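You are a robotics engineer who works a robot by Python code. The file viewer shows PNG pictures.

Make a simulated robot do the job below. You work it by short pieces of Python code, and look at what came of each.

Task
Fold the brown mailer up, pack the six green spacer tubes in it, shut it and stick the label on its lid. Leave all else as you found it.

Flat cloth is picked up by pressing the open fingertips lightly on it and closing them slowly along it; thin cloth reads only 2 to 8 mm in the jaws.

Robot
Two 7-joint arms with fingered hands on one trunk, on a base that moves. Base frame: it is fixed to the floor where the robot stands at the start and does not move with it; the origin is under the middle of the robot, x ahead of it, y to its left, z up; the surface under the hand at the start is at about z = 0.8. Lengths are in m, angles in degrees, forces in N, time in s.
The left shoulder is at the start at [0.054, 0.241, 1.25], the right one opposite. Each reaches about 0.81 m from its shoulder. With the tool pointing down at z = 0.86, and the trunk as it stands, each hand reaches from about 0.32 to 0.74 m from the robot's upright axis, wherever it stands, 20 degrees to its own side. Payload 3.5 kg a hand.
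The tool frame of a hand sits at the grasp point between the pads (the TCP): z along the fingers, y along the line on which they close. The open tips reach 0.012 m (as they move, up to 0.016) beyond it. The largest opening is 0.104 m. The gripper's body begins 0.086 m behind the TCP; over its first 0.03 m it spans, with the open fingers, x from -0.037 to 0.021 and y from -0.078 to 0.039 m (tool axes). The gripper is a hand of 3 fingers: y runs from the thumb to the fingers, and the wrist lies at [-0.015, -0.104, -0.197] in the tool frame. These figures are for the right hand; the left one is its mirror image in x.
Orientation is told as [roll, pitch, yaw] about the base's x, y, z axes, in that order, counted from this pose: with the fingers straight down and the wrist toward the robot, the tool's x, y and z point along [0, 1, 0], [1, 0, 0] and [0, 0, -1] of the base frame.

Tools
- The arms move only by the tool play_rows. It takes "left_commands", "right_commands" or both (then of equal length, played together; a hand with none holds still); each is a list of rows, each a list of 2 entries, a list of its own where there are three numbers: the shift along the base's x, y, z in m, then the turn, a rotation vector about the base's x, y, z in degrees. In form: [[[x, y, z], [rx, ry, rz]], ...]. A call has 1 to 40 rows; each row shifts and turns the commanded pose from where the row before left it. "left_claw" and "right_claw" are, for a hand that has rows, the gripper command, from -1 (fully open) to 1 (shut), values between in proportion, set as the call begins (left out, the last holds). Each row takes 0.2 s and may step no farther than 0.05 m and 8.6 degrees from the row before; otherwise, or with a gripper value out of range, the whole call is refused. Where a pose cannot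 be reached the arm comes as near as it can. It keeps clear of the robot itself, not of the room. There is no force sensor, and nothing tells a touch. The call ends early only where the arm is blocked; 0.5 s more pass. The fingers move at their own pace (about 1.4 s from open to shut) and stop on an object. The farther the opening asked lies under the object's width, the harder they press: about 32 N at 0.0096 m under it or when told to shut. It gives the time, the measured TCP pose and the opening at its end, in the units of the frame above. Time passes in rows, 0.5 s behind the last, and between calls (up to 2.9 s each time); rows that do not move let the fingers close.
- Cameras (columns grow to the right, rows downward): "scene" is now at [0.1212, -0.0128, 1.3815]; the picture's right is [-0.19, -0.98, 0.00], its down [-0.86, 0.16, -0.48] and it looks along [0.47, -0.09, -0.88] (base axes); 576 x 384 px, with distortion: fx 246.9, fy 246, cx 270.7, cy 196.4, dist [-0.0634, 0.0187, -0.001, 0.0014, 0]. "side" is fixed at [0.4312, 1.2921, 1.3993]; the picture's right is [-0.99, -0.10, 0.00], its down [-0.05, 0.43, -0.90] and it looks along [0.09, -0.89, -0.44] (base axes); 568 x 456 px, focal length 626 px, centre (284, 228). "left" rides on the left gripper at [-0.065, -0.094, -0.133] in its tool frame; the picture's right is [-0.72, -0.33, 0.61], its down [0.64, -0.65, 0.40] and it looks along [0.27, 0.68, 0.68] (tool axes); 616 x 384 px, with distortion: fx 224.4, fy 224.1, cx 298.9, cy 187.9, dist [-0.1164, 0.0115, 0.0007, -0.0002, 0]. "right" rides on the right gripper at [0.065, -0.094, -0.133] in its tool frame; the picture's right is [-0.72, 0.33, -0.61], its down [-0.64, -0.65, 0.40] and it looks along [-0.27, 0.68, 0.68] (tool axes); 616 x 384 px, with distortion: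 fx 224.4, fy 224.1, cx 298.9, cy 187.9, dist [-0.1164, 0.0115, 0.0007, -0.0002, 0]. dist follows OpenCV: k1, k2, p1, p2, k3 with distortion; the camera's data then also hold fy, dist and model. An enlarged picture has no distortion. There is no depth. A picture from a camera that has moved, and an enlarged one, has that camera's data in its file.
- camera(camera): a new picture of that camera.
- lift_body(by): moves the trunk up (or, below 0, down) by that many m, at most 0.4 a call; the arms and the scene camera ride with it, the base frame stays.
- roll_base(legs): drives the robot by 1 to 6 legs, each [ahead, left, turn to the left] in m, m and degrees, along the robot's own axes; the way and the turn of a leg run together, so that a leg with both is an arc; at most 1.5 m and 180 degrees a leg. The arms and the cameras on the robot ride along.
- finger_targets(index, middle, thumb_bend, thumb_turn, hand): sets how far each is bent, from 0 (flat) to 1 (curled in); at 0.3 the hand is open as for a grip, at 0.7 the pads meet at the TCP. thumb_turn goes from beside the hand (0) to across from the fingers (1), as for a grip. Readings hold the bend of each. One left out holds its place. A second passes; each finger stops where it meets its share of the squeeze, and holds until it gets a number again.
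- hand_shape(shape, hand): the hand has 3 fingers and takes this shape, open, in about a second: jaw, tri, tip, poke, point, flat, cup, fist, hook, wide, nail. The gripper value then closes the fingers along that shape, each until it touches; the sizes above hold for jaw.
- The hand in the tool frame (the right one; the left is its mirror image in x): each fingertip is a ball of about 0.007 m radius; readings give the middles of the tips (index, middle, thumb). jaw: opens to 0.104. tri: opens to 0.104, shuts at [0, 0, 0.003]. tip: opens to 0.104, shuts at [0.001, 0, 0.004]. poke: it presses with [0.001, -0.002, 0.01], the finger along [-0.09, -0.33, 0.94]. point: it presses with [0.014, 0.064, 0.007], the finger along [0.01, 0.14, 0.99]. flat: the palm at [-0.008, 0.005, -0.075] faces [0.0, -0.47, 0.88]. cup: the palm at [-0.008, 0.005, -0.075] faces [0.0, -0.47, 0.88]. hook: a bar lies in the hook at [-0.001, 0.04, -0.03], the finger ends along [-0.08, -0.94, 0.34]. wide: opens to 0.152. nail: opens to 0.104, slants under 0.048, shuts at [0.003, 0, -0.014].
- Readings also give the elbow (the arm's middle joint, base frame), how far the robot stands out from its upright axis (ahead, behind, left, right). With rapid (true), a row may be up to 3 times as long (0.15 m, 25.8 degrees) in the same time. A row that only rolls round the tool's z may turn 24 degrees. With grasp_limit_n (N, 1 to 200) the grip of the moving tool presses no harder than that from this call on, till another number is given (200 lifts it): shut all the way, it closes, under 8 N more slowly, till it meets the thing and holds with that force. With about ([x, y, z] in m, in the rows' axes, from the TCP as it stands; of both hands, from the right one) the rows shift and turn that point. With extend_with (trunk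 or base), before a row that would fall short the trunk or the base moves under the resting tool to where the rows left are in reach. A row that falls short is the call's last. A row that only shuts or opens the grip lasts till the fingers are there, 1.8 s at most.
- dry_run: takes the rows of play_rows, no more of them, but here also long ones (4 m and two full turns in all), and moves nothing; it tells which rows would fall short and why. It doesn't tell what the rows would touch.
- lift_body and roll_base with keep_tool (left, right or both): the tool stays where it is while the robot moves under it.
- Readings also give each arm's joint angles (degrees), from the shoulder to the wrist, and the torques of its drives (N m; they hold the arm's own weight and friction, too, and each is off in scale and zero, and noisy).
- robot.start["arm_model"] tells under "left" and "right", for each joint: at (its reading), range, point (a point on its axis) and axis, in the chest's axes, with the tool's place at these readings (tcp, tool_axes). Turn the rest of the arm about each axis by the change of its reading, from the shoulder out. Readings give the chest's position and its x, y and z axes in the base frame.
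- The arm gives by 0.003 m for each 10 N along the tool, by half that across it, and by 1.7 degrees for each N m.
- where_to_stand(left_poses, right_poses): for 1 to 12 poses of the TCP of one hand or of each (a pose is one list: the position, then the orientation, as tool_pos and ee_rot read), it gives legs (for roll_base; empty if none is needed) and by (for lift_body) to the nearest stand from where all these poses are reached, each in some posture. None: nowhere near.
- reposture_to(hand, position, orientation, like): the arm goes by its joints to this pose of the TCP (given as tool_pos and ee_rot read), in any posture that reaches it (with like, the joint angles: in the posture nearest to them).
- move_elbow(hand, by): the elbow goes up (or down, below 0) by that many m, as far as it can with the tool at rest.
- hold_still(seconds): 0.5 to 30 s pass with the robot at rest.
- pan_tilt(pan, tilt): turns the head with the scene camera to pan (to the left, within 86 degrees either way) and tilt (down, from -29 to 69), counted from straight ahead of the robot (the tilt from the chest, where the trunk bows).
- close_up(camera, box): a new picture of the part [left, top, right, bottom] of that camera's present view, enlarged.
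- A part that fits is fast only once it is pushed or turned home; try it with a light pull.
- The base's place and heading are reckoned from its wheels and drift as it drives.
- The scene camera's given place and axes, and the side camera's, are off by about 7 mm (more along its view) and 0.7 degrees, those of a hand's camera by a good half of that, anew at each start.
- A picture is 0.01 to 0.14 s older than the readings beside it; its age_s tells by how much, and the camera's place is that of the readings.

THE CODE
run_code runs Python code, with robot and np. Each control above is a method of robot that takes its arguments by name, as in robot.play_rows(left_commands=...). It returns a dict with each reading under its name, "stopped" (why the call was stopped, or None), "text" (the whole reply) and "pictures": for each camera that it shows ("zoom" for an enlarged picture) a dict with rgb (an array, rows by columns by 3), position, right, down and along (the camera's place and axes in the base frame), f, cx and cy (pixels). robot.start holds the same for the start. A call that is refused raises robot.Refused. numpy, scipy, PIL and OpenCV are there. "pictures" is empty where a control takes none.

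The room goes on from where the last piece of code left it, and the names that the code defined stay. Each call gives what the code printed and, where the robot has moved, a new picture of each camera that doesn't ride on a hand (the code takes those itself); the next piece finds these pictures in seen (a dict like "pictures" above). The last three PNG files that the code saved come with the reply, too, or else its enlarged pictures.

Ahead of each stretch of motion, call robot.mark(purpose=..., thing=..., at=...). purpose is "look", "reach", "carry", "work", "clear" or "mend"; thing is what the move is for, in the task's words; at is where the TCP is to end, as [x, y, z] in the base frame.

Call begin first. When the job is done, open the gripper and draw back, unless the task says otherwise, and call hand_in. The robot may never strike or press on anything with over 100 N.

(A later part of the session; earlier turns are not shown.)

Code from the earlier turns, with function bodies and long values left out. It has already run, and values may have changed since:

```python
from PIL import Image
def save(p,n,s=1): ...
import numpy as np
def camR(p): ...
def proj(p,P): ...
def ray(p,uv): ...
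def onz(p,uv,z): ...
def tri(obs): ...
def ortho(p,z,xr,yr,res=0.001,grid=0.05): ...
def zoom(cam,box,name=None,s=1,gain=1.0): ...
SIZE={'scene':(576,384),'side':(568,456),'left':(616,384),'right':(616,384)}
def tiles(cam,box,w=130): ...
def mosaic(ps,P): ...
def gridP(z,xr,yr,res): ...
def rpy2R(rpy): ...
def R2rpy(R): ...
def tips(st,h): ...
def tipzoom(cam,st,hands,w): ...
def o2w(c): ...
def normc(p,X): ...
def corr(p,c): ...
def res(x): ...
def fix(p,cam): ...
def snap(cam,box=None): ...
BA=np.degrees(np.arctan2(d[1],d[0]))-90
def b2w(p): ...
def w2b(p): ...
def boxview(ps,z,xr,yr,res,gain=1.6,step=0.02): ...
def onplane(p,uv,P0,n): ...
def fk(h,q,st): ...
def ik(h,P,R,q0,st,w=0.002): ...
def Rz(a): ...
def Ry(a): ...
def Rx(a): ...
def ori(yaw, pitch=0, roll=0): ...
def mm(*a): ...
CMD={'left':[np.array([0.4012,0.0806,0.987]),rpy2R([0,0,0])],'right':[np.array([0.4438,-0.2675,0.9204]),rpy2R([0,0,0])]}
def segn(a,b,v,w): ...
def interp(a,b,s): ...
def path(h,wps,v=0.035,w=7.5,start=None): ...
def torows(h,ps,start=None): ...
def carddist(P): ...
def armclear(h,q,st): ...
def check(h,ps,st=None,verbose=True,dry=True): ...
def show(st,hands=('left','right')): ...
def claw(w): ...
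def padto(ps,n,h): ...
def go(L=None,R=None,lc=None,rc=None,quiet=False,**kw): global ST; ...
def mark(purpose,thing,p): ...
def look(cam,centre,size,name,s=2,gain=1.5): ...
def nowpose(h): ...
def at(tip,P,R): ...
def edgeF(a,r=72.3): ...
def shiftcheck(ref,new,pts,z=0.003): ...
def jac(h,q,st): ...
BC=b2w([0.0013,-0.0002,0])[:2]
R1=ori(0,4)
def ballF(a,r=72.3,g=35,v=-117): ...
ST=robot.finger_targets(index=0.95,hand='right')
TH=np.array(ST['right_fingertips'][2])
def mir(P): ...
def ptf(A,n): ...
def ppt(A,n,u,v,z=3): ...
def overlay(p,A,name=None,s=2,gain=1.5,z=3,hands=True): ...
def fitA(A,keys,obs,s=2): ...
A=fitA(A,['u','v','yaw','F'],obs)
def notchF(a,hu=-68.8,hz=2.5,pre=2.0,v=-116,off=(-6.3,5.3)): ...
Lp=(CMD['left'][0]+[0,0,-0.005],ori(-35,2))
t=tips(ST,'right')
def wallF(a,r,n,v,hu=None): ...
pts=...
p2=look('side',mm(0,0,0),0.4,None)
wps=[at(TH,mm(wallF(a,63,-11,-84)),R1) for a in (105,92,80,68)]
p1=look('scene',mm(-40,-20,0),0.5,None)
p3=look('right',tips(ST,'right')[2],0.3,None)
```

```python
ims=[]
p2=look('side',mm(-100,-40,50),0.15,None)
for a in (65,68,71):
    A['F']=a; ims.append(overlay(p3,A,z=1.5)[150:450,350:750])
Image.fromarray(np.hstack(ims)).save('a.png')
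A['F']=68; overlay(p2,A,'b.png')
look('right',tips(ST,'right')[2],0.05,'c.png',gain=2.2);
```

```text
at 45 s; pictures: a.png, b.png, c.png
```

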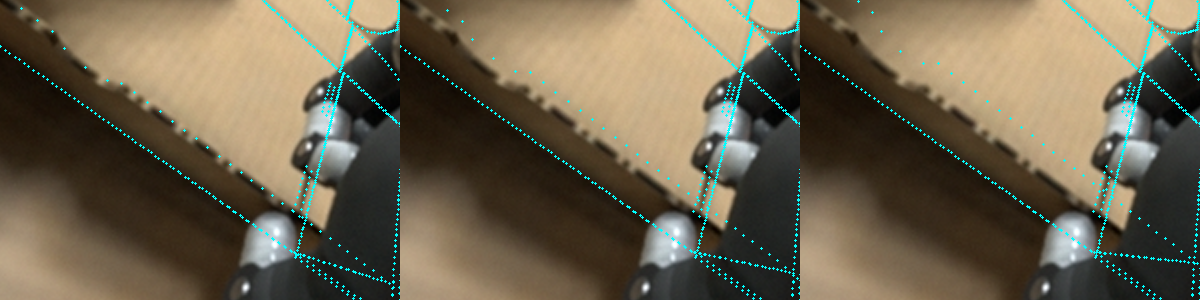

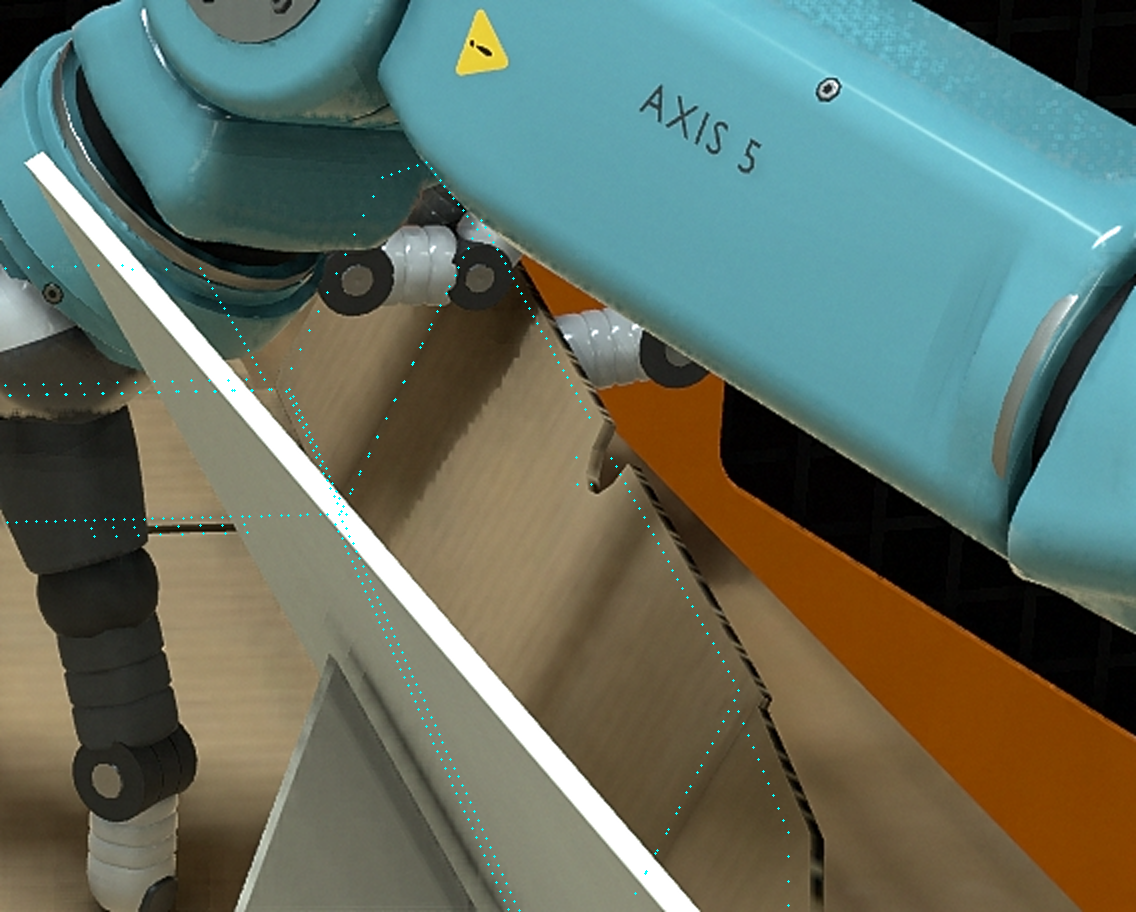

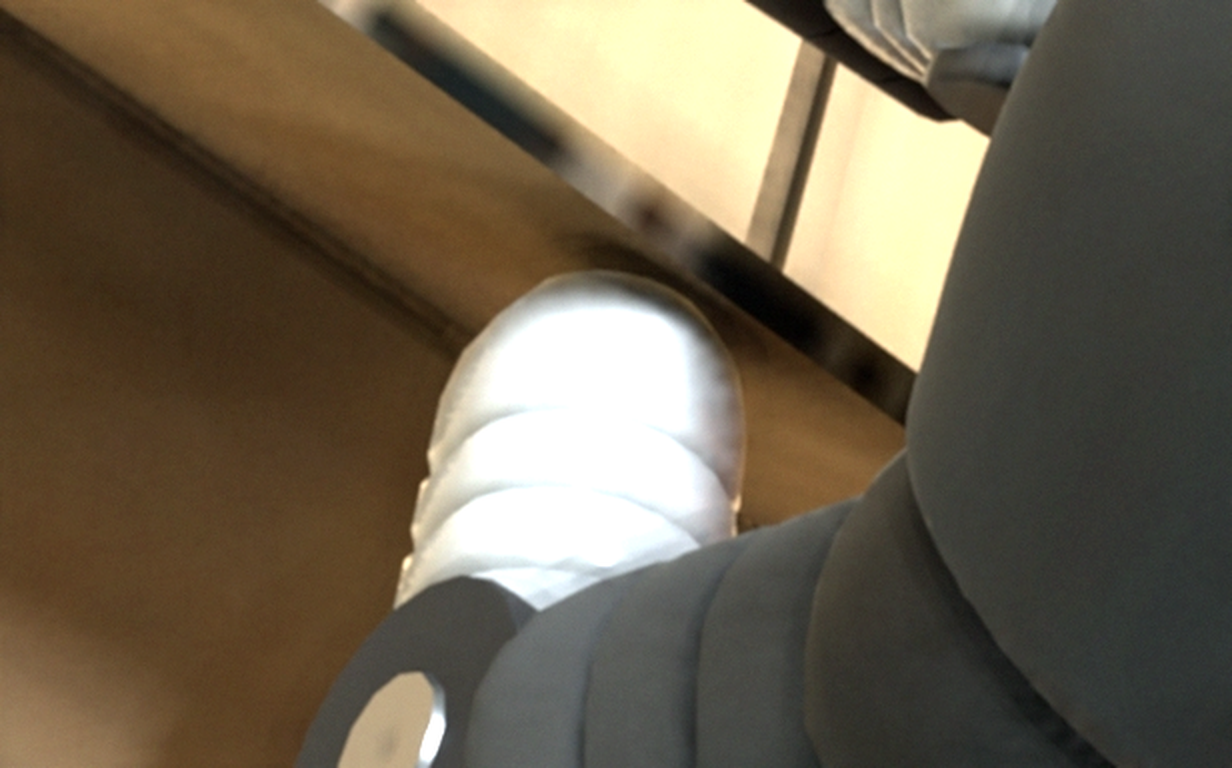

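```python
wps=[at(TH,mm(wallF(a,63,-11,-84)),R1) for a in (55,42,32)]
mark('clear','brown mailer',wps[-1][0])
go(R=wps)
A['F']=45
p2=look('side',mm(-100,-40,50),0.15,None); overlay(p2,A,'a.png'); print(ST['right_joint torques'])
p3=look('right',tips(ST,'right')[2],0.3,None); overlay(p3,A,'b.png');
```

```text
right tcp(box) [-102.1  -86.9   12. ] dev [-0.8 -0.7 -0.2] rotdev [-0.3 -0.   0. ] w 0.0212 fingers [0.95, 0.93, 0.46, 1.0]
    tips(box) [[-117.8, -81.5, 59.5], [-109.3, -95.6, 58.6], [-129.0, -85.6, 25.4]] q [-4.6, 24.5, -30.0, 124.1, -5.7, -66.9, 32.8]
[3.53, 1.55, 1.53, 5.22, -0.21, 0.35, -0.17]
at 50 s; pictures: scene, side, a.png, b.png
```

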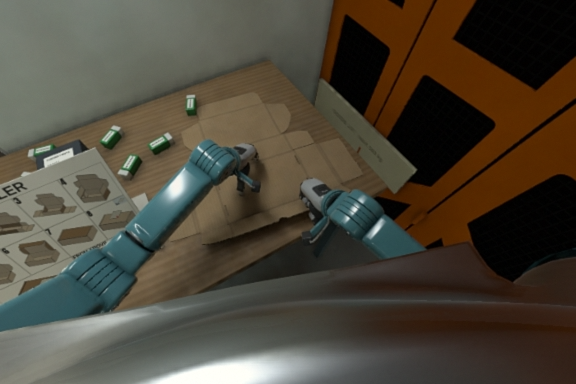

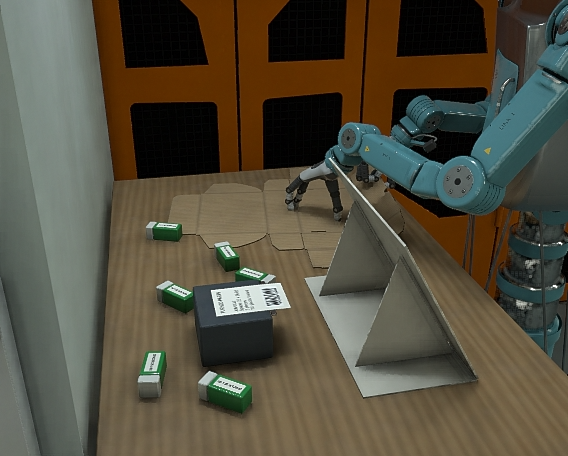

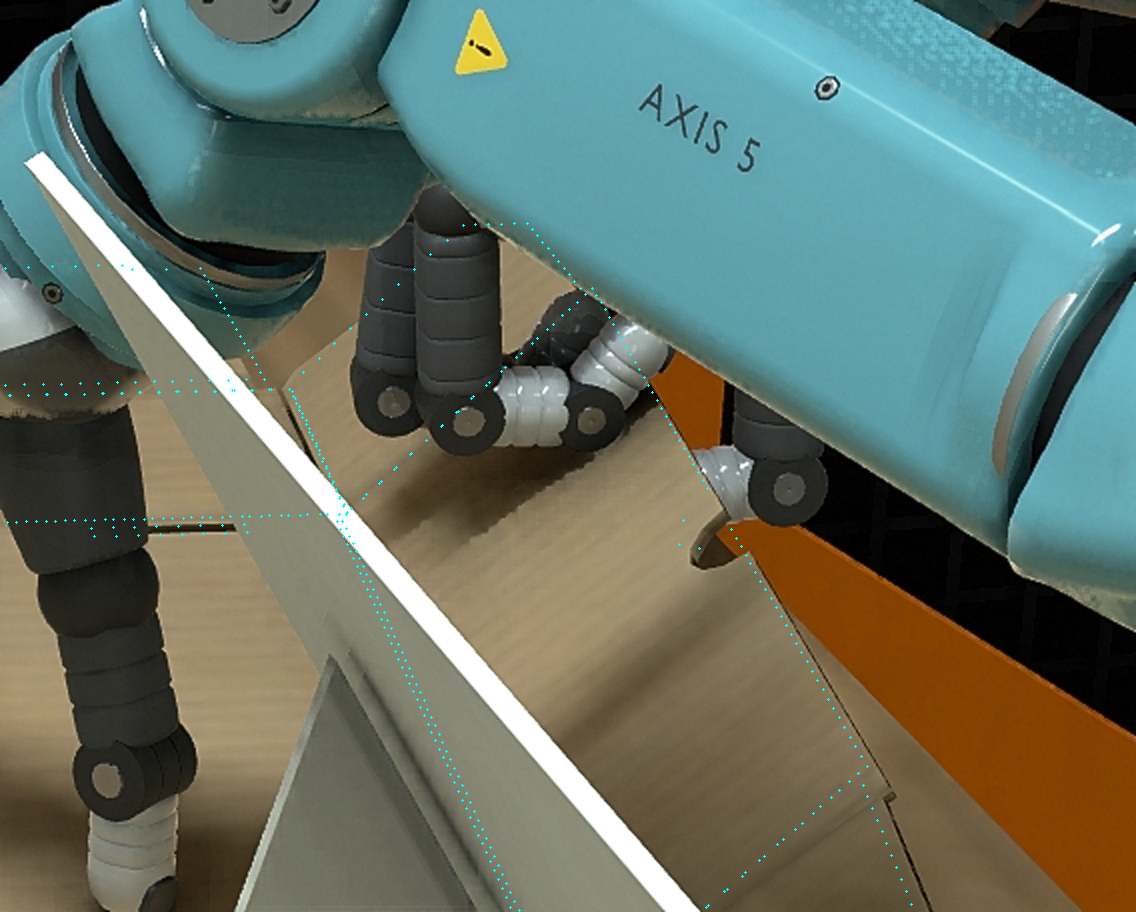

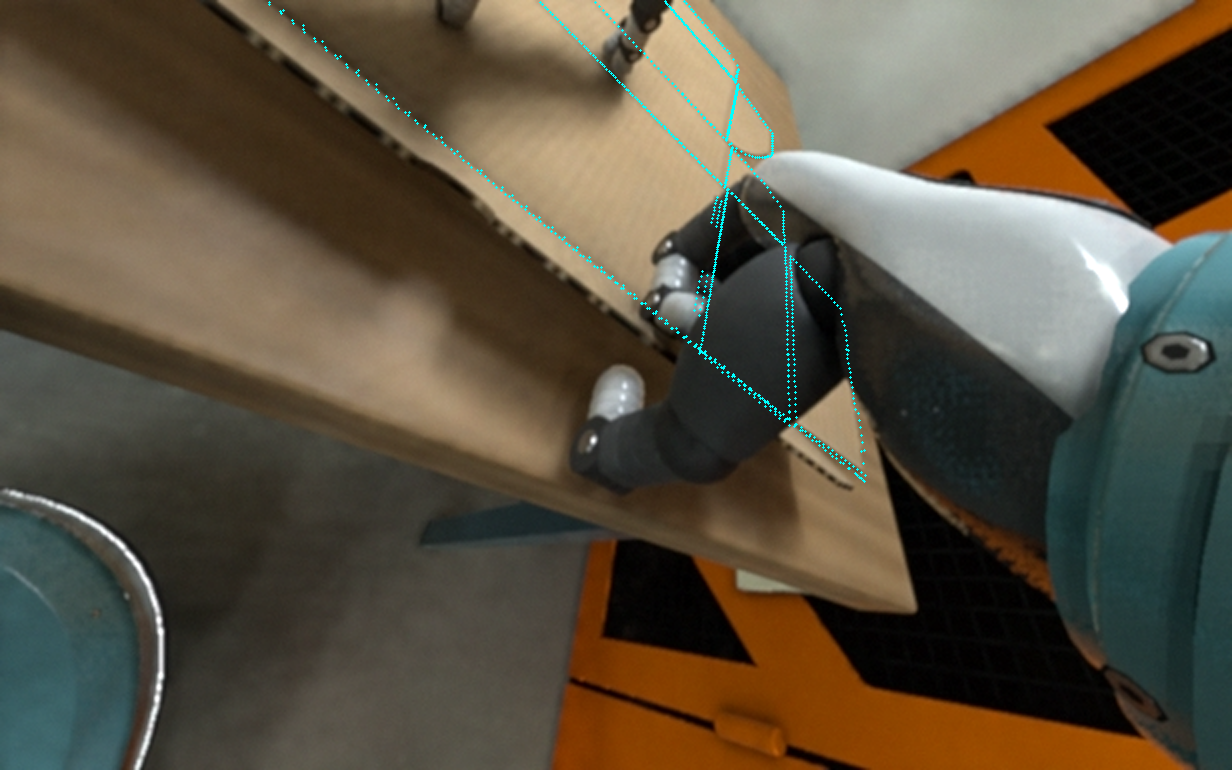

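```python
A=fitA(A,['F'],[(p2,'F',(-151.3,122.3),(890,792)),(p2,'F',(-151.3,10.5),(750,553))])
look('right',mm(-106,-84,42),0.05,'a.png',gain=2.2); look('left',mm(-106,-84,42),0.15,'b.png',gain=2.2); look('scene',mm(-106,-84,42),0.1,'c.png',gain=2)
# knuckle place from the side picture (on the plane of the index finger)
for uv in ((466,422),(591,420),(788,488)):
    print((w2b(onplane(p2,np.array(uv)/2,mm(0,-76 if uv[0]<700 else -78,0),Rz(BA)[:,1]))*1000).round(1))
```

```text
{'F': 39.6} res [0.3 0.5]
[-84.1 -76.   45.3]
[-109.5  -76.    45.5]
[-151.1  -78.    29.5]
at 56 s; pictures: a.png, b.png, c.png
```

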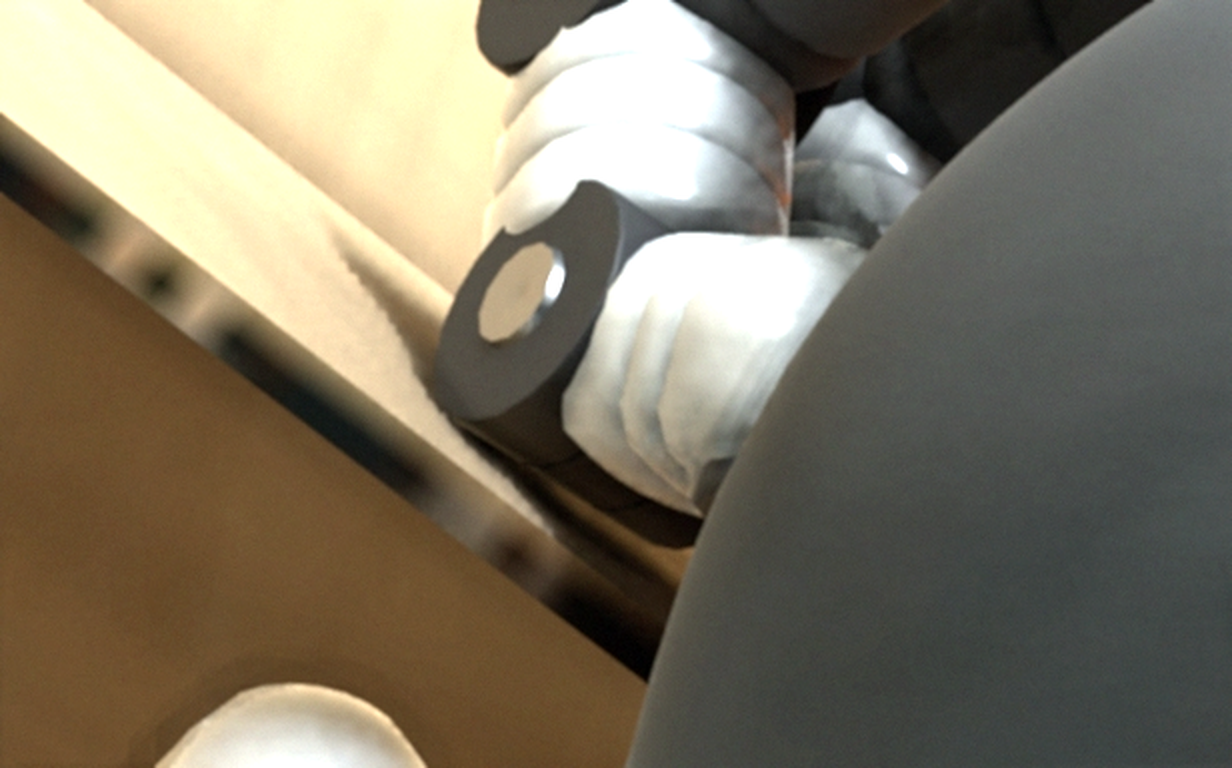

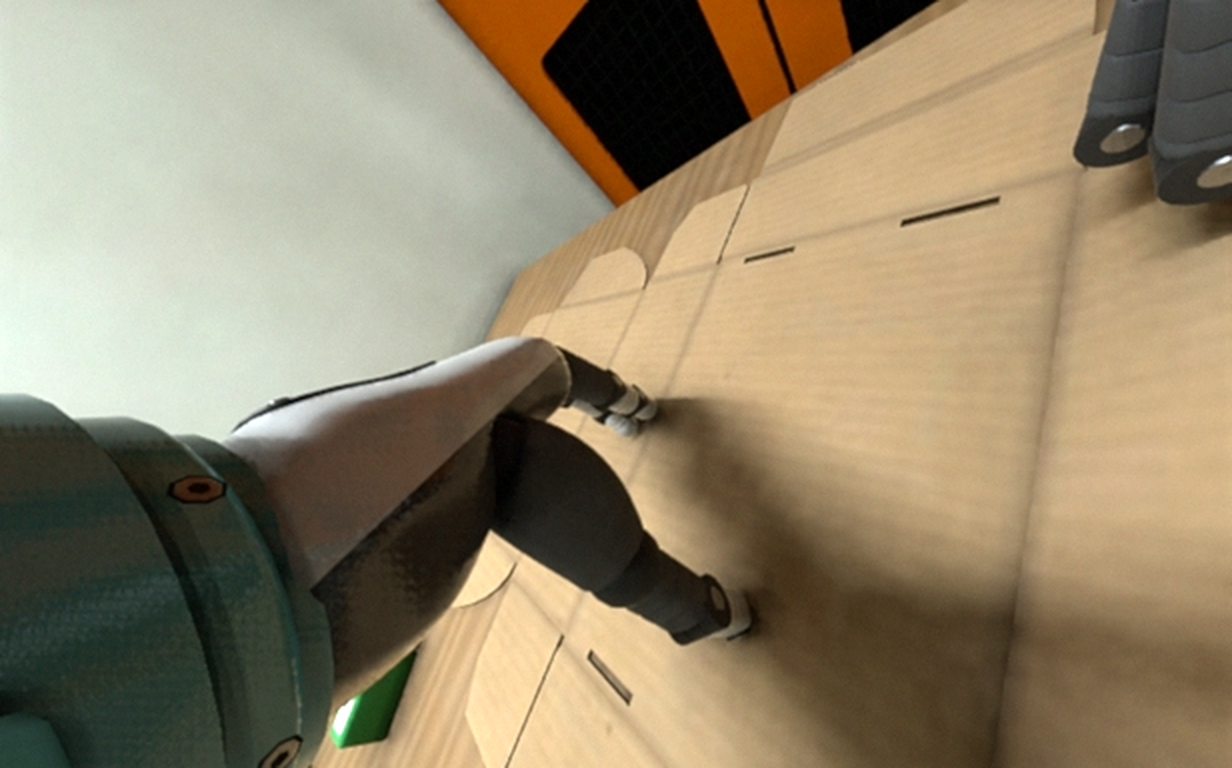

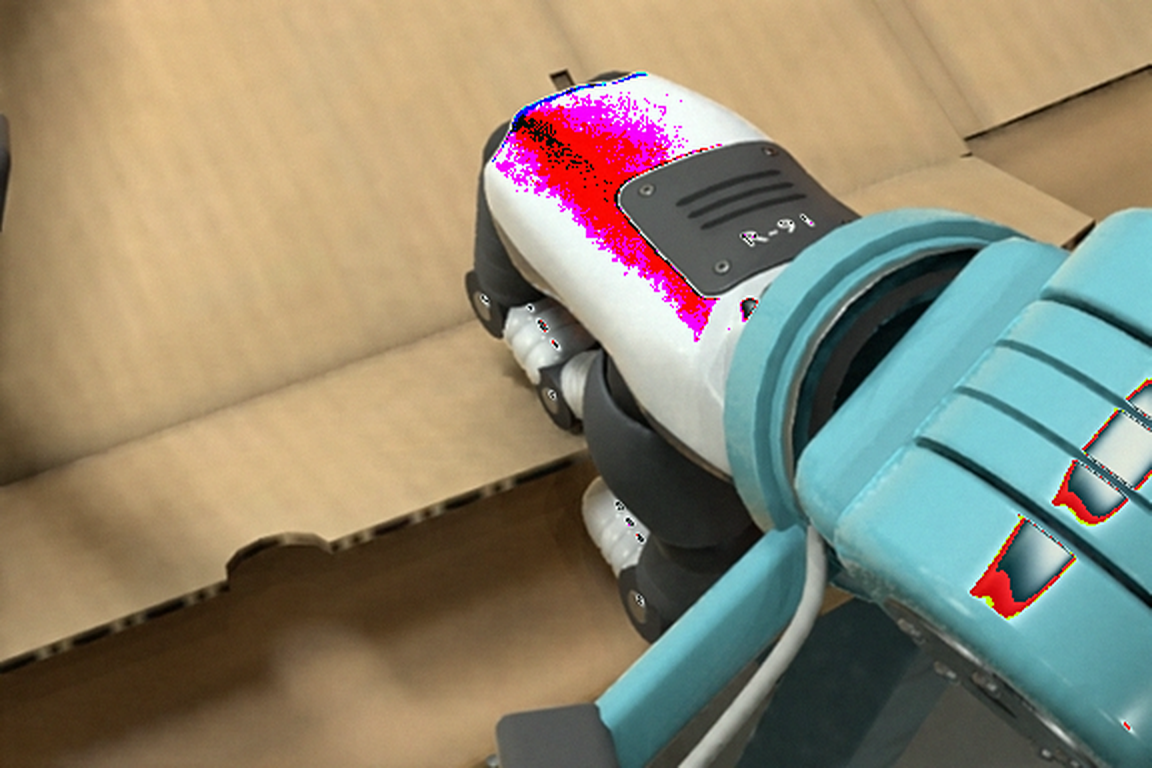

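```python
def look(cam,centre,size,name,s=2,gain=1.5):
    full=snap(cam); W,H=SIZE[cam]; uv=proj(full,centre); d=np.dot(centre-full['position'],full['along'])
    w=min(W,max(W/6,size*full['f']/d)); h=w*H/W
    x=np.clip(uv[0]-w/2,0,W-w); y=np.clip(uv[1]-h/2,0,H-h)
    p=snap(cam,[x,y,x+w,y+h])
    if name:
        im=Image.fromarray(np.clip(p['rgb']*float(gain),0,255).astype(np.uint8)); im.resize((int(W*s),int(H*s)),Image.LANCZOS).save(name)
    return p
wps=[at(TH,mm(wallF(a,r,-11,v)),R1) for a,r,v in ((38,64,-87),(44,66,-90),(50,68,-93))]
mark('work','brown mailer',wps[-1][0])
Lp=(CMD['left'][0]+Rz(BA)@[0.024,0,0.001],CMD['left'][1])
go(R=wps,L=[Lp])
A['F']=52
p2=look('side',mm(-100,-40,50),0.15,None); overlay(p2,A,'a.png'); print(ST['right_joint torques'])
look('right',tips(ST,'right')[2]+[0.01,0,0.01],0.08,'b.png',gain=2.);
p1=look('scene',mm(0,-20,0),0.55,None); overlay(p1,A,'c.png');
```

```text
left tcp(box) [65.4 29.8 13.1] dev [-1.3 -2.4 10.6] rotdev [-0.2  0.  -0.2] w 0.0948 jaw [0.3, 0.31, 0.38, 0.95]
    tips(box) [[109.2, -9.2, 12.0], [118.9, 4.3, 11.8], [13.7, 60.3, 10.3]] q [36.3, 4.9, -49.3, 78.9, 12.2, -59.6, 22.6]
right tcp(box) [-94.1 -95.8  32.2] dev [-0.3 -0.6 -1. ] rotdev [-0.3 -0.1  0. ] w 0.0242 fingers [0.96, 0.93, 0.46, 1.0]
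    tips(box) [[-110.1, -91.5, 83.0], [-101.4, -104.5, 78.7], [-120.3, -93.3, 45.5]] q [-2.6, 25.5, -28.4, 126.7, -2.3, -70.6, 31.5]
[4.34, 1.68, 1.81, 5.72, -0.32, 0.45, -0.12]
at 62 s; pictures: scene, side, a.png, b.png, c.png
```

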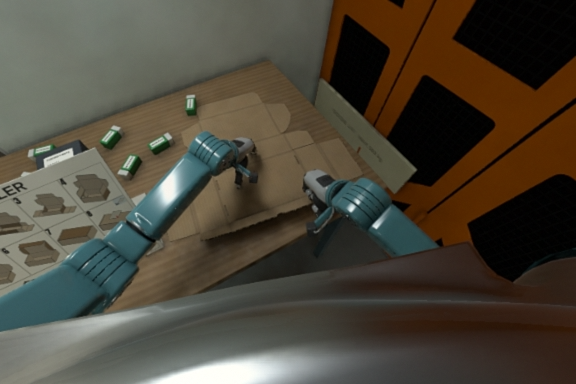

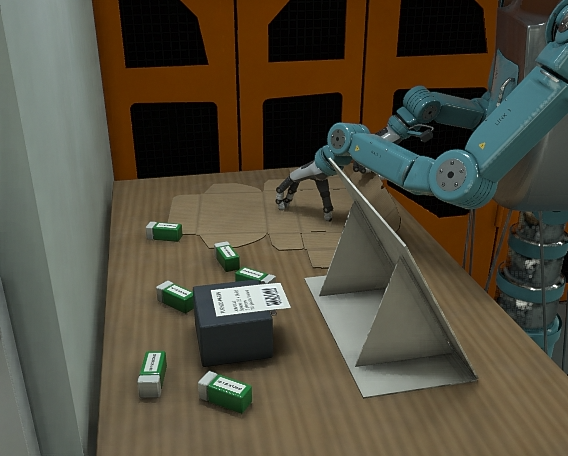

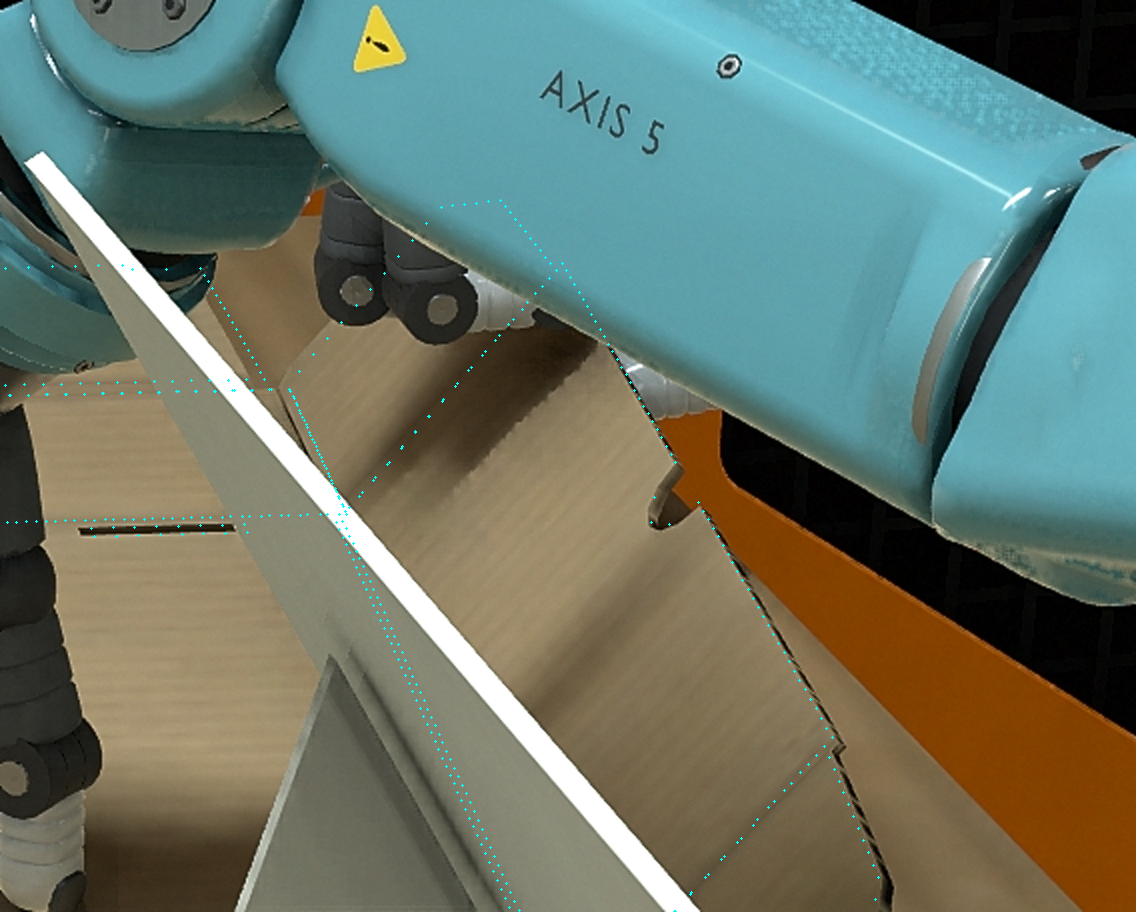

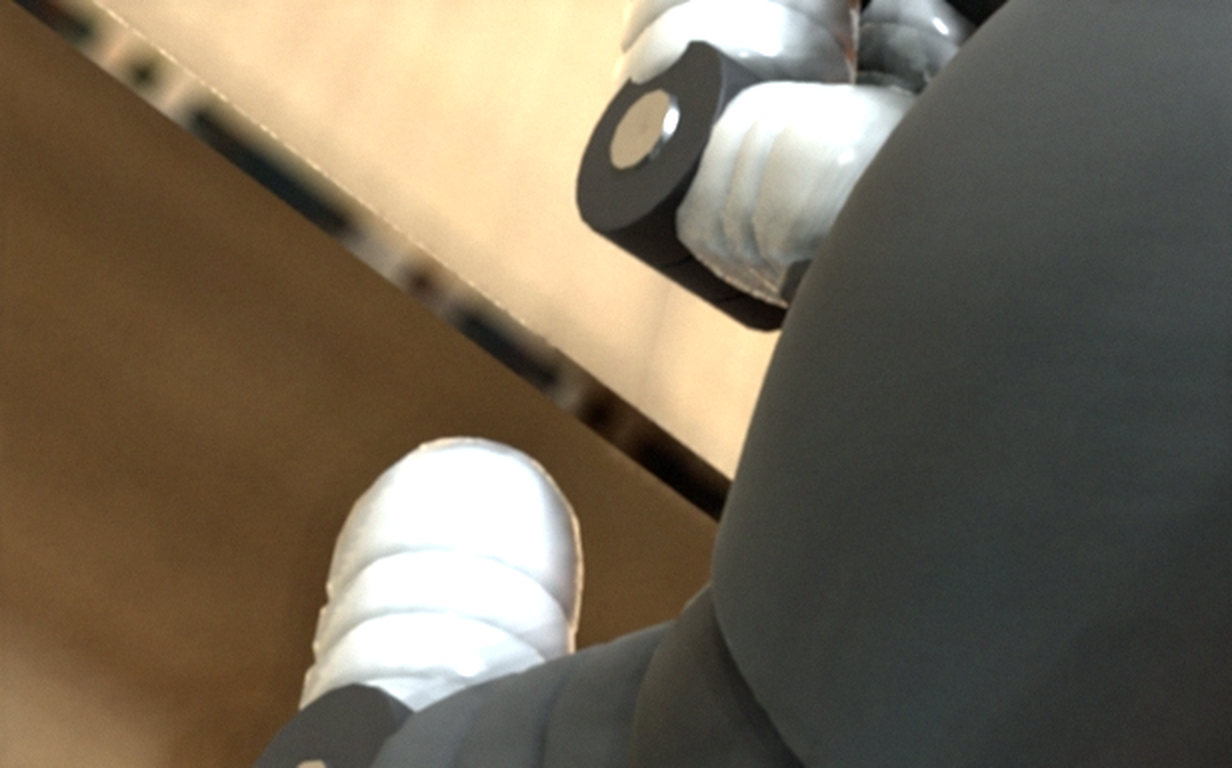

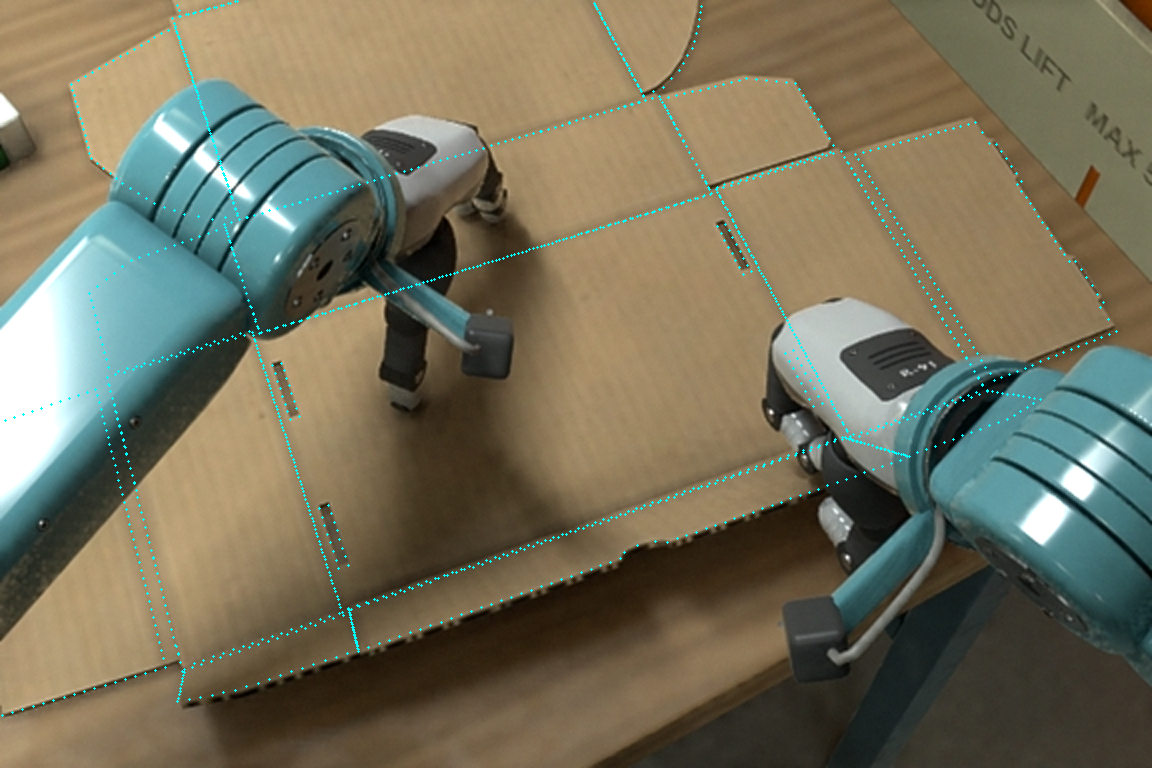

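```python
seq=[(60,66,-10),(72,65,-10),(85,64,-10),(98,63,-10),(110,63,-10.5),(122,62,-11),(134,62,-11),(146,62,-11),(156,62,-11),(165,62,-10.5),(172,62,-10)]
wps=[at(TH,mm(wallF(a,r,n,-98)),R1) for a,r,n in seq]
mark('work','brown mailer',wps[-1][0])
go(R=wps); print(ST['right_joint torques'])
A['F']=170
p1=look('scene',mm(0,-20,0),0.55,None); overlay(p1,A,'a.png');
p2=look('side',mm(-20,0,20),0.25,None); overlay(p2,A,'b.png')
```

```text
right tcp(box) [  18.6 -100.2   26.8] dev [ 0.1  0.  20.1] rotdev [-0.1 -0.3  0.2] w 0.0219 fingers [0.96, 0.93, 0.5, 1.0]
    tips(box) [[2.5, -96.1, 77.5], [11.3, -109.0, 73.3], [-6.9, -100.6, 41.3]] q [16.8, 18.0, -28.7, 103.7, 4.7, -66.9, 25.7]
[1.09, 2.86, -0.15, -5.23, -0.34, 0.08, -0.24]
at 68 s; pictures: scene, side, a.png, b.png
```

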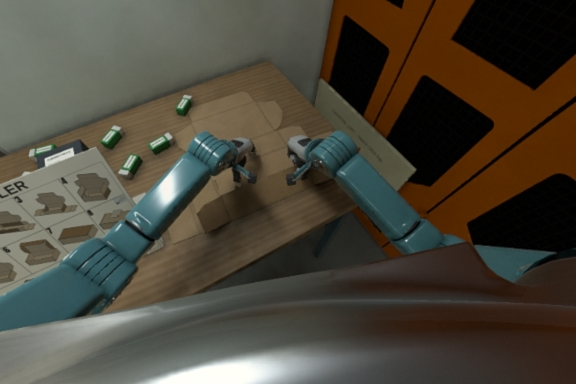

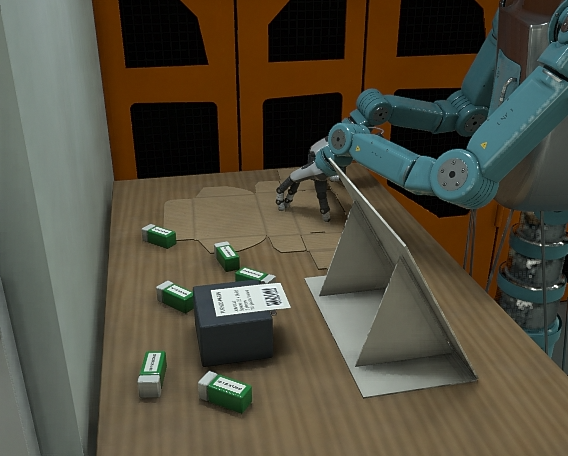

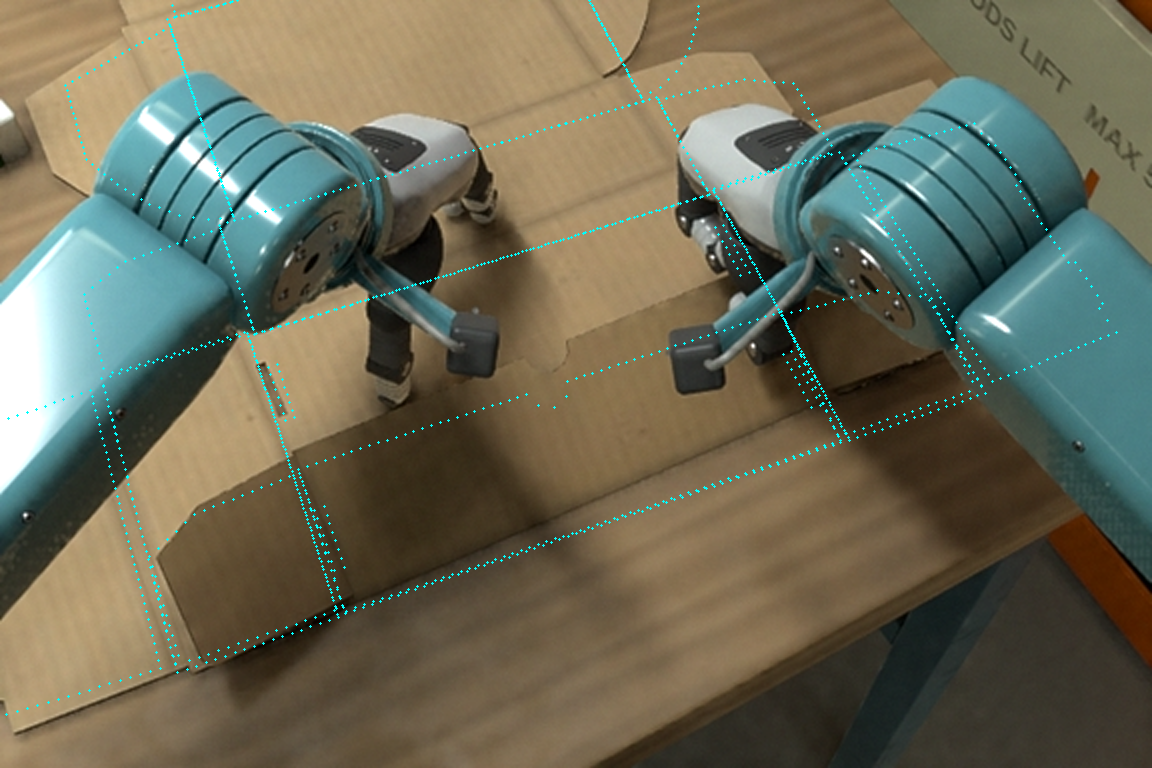

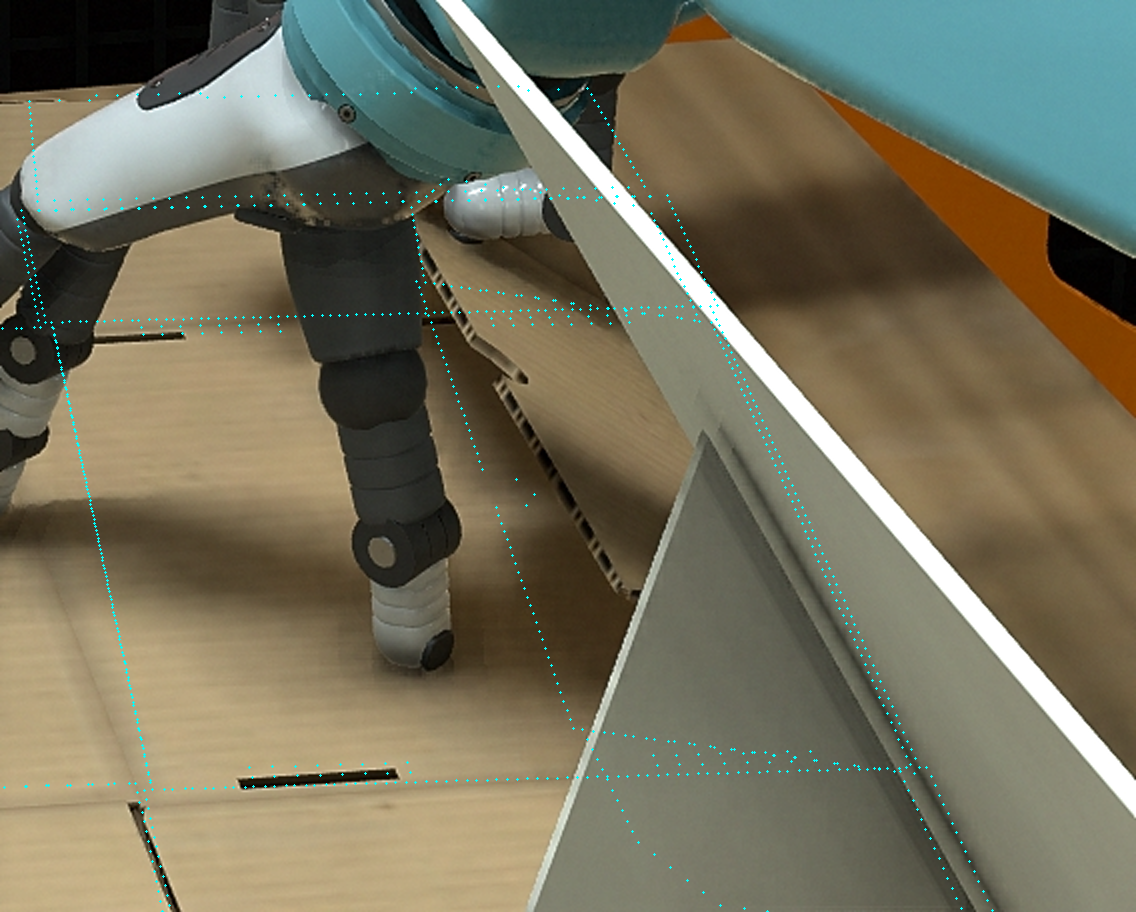

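```python
A=fitA(A,['u','v','yaw','F'],[(p2,'base',(41.7,118.8),(319,779)),(p1,'base',(41.7,118.8),(273,389)),(p1,'iL',(-72.6,275.3),(16,733)),(p1,'iR',(72.6,-275.3),(932,80)),(p1,'dL',(276.5,178),(25,100)),(p1,'F',(-151.3,-10.5),(567,340)),(p2,'F',(-151.3,10.5),(494,386)),(p2,'F',(-151.3,122.3),(620,592))])
def rebase():
    global BC,BA
    c=b2w(np.array([A['u'],A['v'],0])/1000); BC=c[:2]; BA=BA+A['yaw']; A['u']=A['v']=A['yaw']=0; print('box at',BC,BA)
rebase()
show(ST)
def wallF(a,r,n,v,hu=-79):
    c,s=np.cos(np.radians(a)),np.sin(np.radians(a)); return np.array([hu-r*c+n*s,v,1.5+r*s+n*c])
vv=w2b(tips(ST,'right')[2])[1]*1000
wps=[at(TH,mm(wallF(a,r,-11,vv)),R1) for a,r in ((140,52),(125,56),(108,62),(90,66),(74,68),(58,69))]
mark('clear','brown mailer',wps[-1][0])
go(R=wps)
A['F']=68
p1=look('scene',mm(0,-20,0),0.55,None); overlay(p1,A,'a.png');
p2=look('side',mm(-80,-20,40),0.25,None); overlay(p2,A,'b.png');
```

```text
{'u': 19.0, 'v': -2.1, 'yaw': 7.2, 'F': 145.3} res [0.5 0.1 0.2 0.6 0.2 0.9 0.7 0.6]
box at [ 0.4743 -0.0543] 14.962062787021804
left tcp(box) [51.3 29.1 13.3] dev [-0.3  1.1 10.8] rotdev [ 0.3  0.4 -0.3] w 0.0939 jaw [0.3, 0.3, 0.38, 0.99]
    tips(box) [[89.9, -15.1, 11.5], [103.3, -3.2, 11.7], [13.6, 67.7, 10.1]] q [37.0, 4.7, -49.2, 77.5, 13.0, -59.7, 21.8]
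right tcp(box) [-12.7 -97.2  26.8] dev [ 0.1  0.  20.1] rotdev [-0.1 -0.3  0.2] w 0.0219 fingers [0.96, 0.93, 0.5, 1.0]
    tips(box) [[-28.2, -91.2, 77.5], [-21.1, -105.1, 73.3], [-38.1, -94.5, 41.3]] q [16.8, 18.0, -28.7, 103.7, 4.7, -66.9, 25.7]
right tcp(box) [ -97.7 -100.5   40.7] dev [ 0.3 -0.4 -0.2] rotdev [-0.2 -0.2  0.1] w 0.0246 fingers [0.97, 0.93, 0.46, 1.0]
    tips(box) [[-113.1, -94.4, 91.4], [-106.0, -108.3, 87.2], [-123.8, -95.4, 53.3]] q [2.6, 26.1, -26.2, 123.2, 3.1, -70.8, 29.3]
at 70 s; pictures: scene, side, a.png, b.png
```

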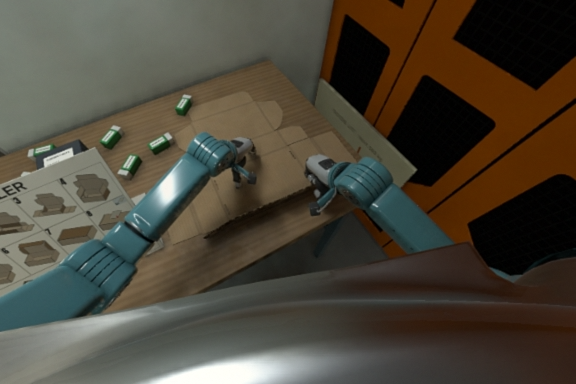

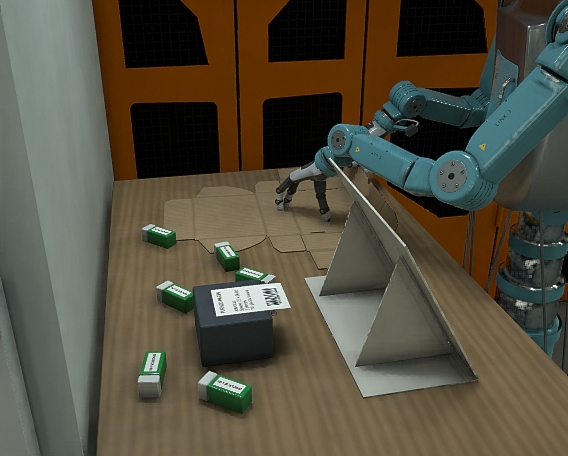

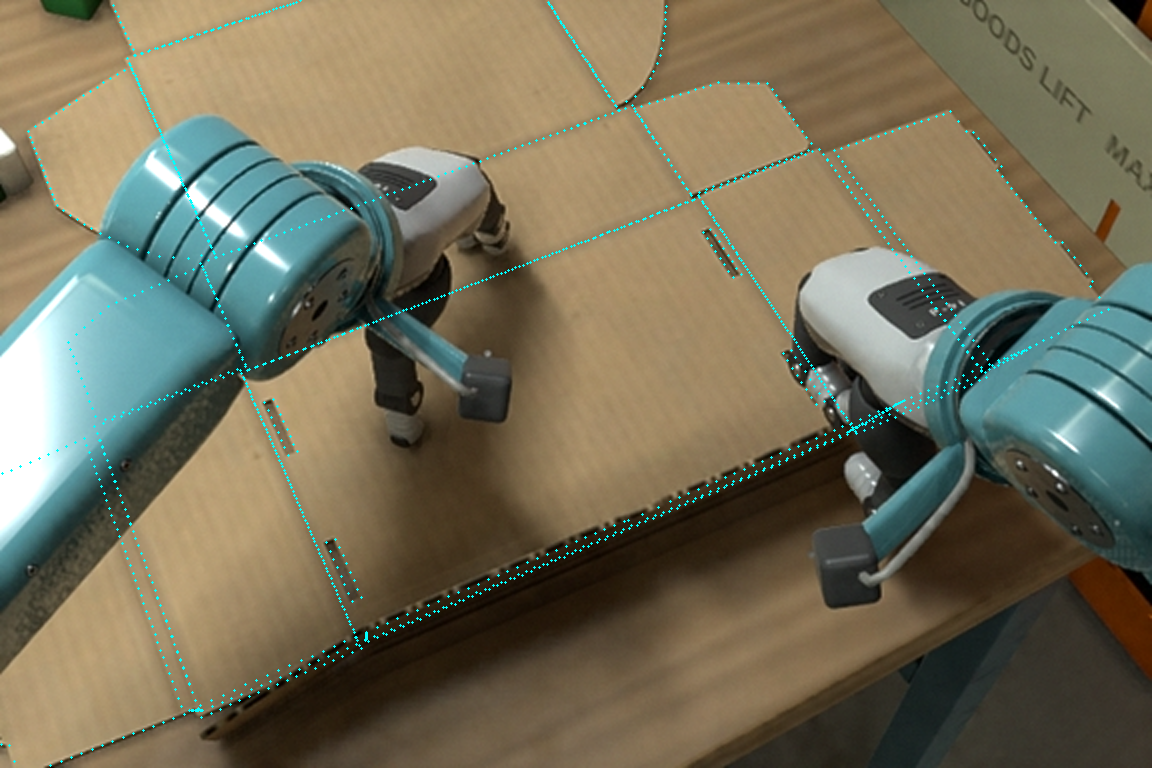

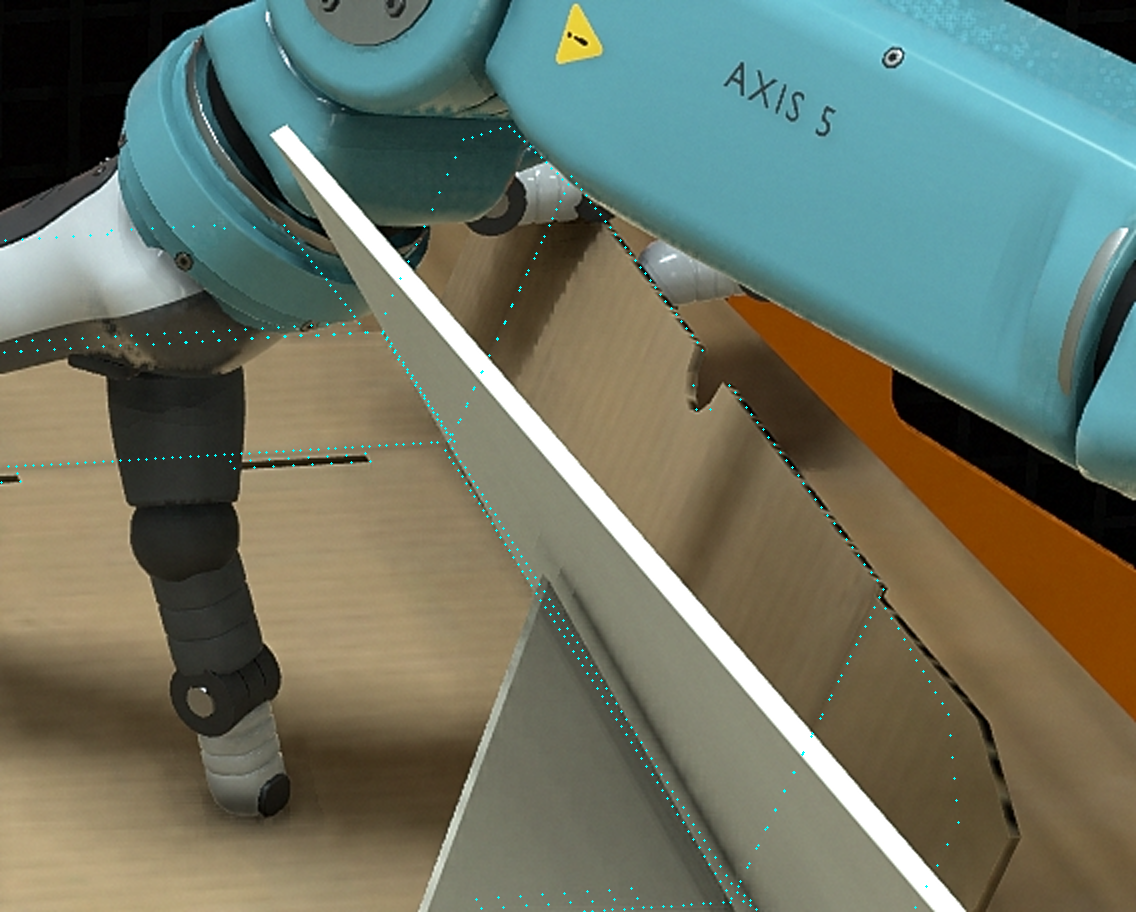

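```python
free=[([11.3,25.6,-6.6,125.3,17.9,-89.7,19.5],[6.76,3.77,2.49,4.95,-0.2,0.51,-0.1]),
([-9.4,15.9,-31.6,134.5,-11.8,-80.4,27.0],[2.37,0.61,0.71,5.74,-0.17,0.5,-0.17]),
([-4.6,24.5,-30.0,124.1,-5.7,-66.9,32.8],[3.53,1.55,1.53,5.22,-0.21,0.35,-0.17]),
([-2.6,25.5,-28.4,126.7,-2.3,-70.6,31.5],[4.34,1.68,1.81,5.72,-0.32,0.45,-0.12]),
(ST['right_joint angles'],ST['right_joint torques'])]
def comz(h,q,st):
    p,R,pts=fk(h,q,st); return np.array([pts[3][2],pts[5][2],(p+R@[0,-.04,-.12])[2]])
def greg(h,q,st):
    G=np.zeros((7,3)); z=comz(h,q,st)
    for i in range(7):
        d=np.zeros(7); d[i]=.01; G[i]=(comz(h,np.array(q)+d,st)-z)/np.radians(.01)*9.81
    return G
G=np.vstack([greg('right',q,ST) for q,t in free]); y=np.concatenate([t for q,t in free])
mg,*_=np.linalg.lstsq(G,y,rcond=None); print(mg,(y-G@mg).reshape(-1,7).round(2))
TOFF={'right':(y-G@mg).reshape(-1,7).mean(0)}
TOFF['left']=np.mean([np.array(t)-greg('left',q,ST)@mg for q,t in (([22.1,-2.3,-32.9,131.7,-14.0,-114.9,24.7],[6.14,-3.51,0.22,2.72,-0.05,0.78,0.01]),([33.5,9.7,-47.4,86.8,14.3,-64.4,21.1],[8.13,-2.61,1.81,3.82,-0.03,0.82,0.04]))[1:]],0)
def force(h,q=None,t=None):
    q=ST[h+'_joint angles'] if q is None else q; t=ST[h+'_joint torques'] if t is None else t
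    e=np.array(t)-greg(h,q,ST)@mg-TOFF[h]; J=jac(h,q,ST)
    F,*_=np.linalg.lstsq(np.c_[J[:3].T,J[3:].T*0.03].tolist()+[[0,0,0,.02,0,0],[0,0,0,0,.02,0],[0,0,0,0,0,.02]],np.r_[e,0,0,0],rcond=None)
    return (Rz(BA).T@F[:3]).round(1)   # force the hand puts on things, box axes
for n,q,t in (('17',[-8.9,29.6,-24.4,128.2,-0.7,-65.2,31.4],[5.58,1.33,2.02,7.84,-0.12,1.62,0.11]),('48',[-3.2,28.6,-24.1,129.3,2.8,-71.3,29.8],[6.24,1.63,2.59,6.97,-0.57,1.16,0.0]),('114',[10.8,19.3,-28.8,117.1,1.7,-74.8,27.6],[6.82,0.98,1.99,5.93,-0.28,1.06,0.02]),('64',[1.1,22.4,-28.8,125.4,-2.1,-73.4,29.9],[5.07,1.79,1.67,5.56,-0.21,0.42,-0.12]),('145',[16.8,18.0,-28.7,103.7,4.7,-66.9,25.7],[1.09,2.86,-0.15,-5.23,-0.34,0.08,-0.24])):
    print(n,force('right',q,t))
print(force('left'))
A=fitA(A,['F','eFL'],[(p2,'F',(-151.3,122.3),(880,590)),(p2,'F',(-151.3,10.5),(728,386)),(p2,'eFL',(-133.4,196.4),(1013,838)),(p2,'eFL',(-146,172.4),(984,726))])
```

```text
[2.5084 1.182  0.6589] [[-0.23 -0.02 -0.17  0.76 -0.13  0.09 -0.16]
 [ 0.26  0.7   0.16  0.53 -0.06  0.09 -0.23]
 [ 0.09 -0.03 -0.15 -0.05 -0.07 -0.07 -0.23]
 [ 0.49 -0.18 -0.08  0.58 -0.18  0.03 -0.18]
 [-1.47  0.39 -0.83  0.    0.07 -0.14 -0.15]]
17 [5.2 2.8 3.9]
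48 [4.4 1.9 3.5]
114 [-0.5 -0.1  0.4]
64 [ 1.  -0.5  0.6]
145 [ 18.4  -2.  -34.3]
[-2.5  2.6 -8.1]
{'F': 68.3, 'eFL': -9.9} res [0.5 0.3 0.1 0.2]
at 70 s; pictures: none, as the robot has not moved
```

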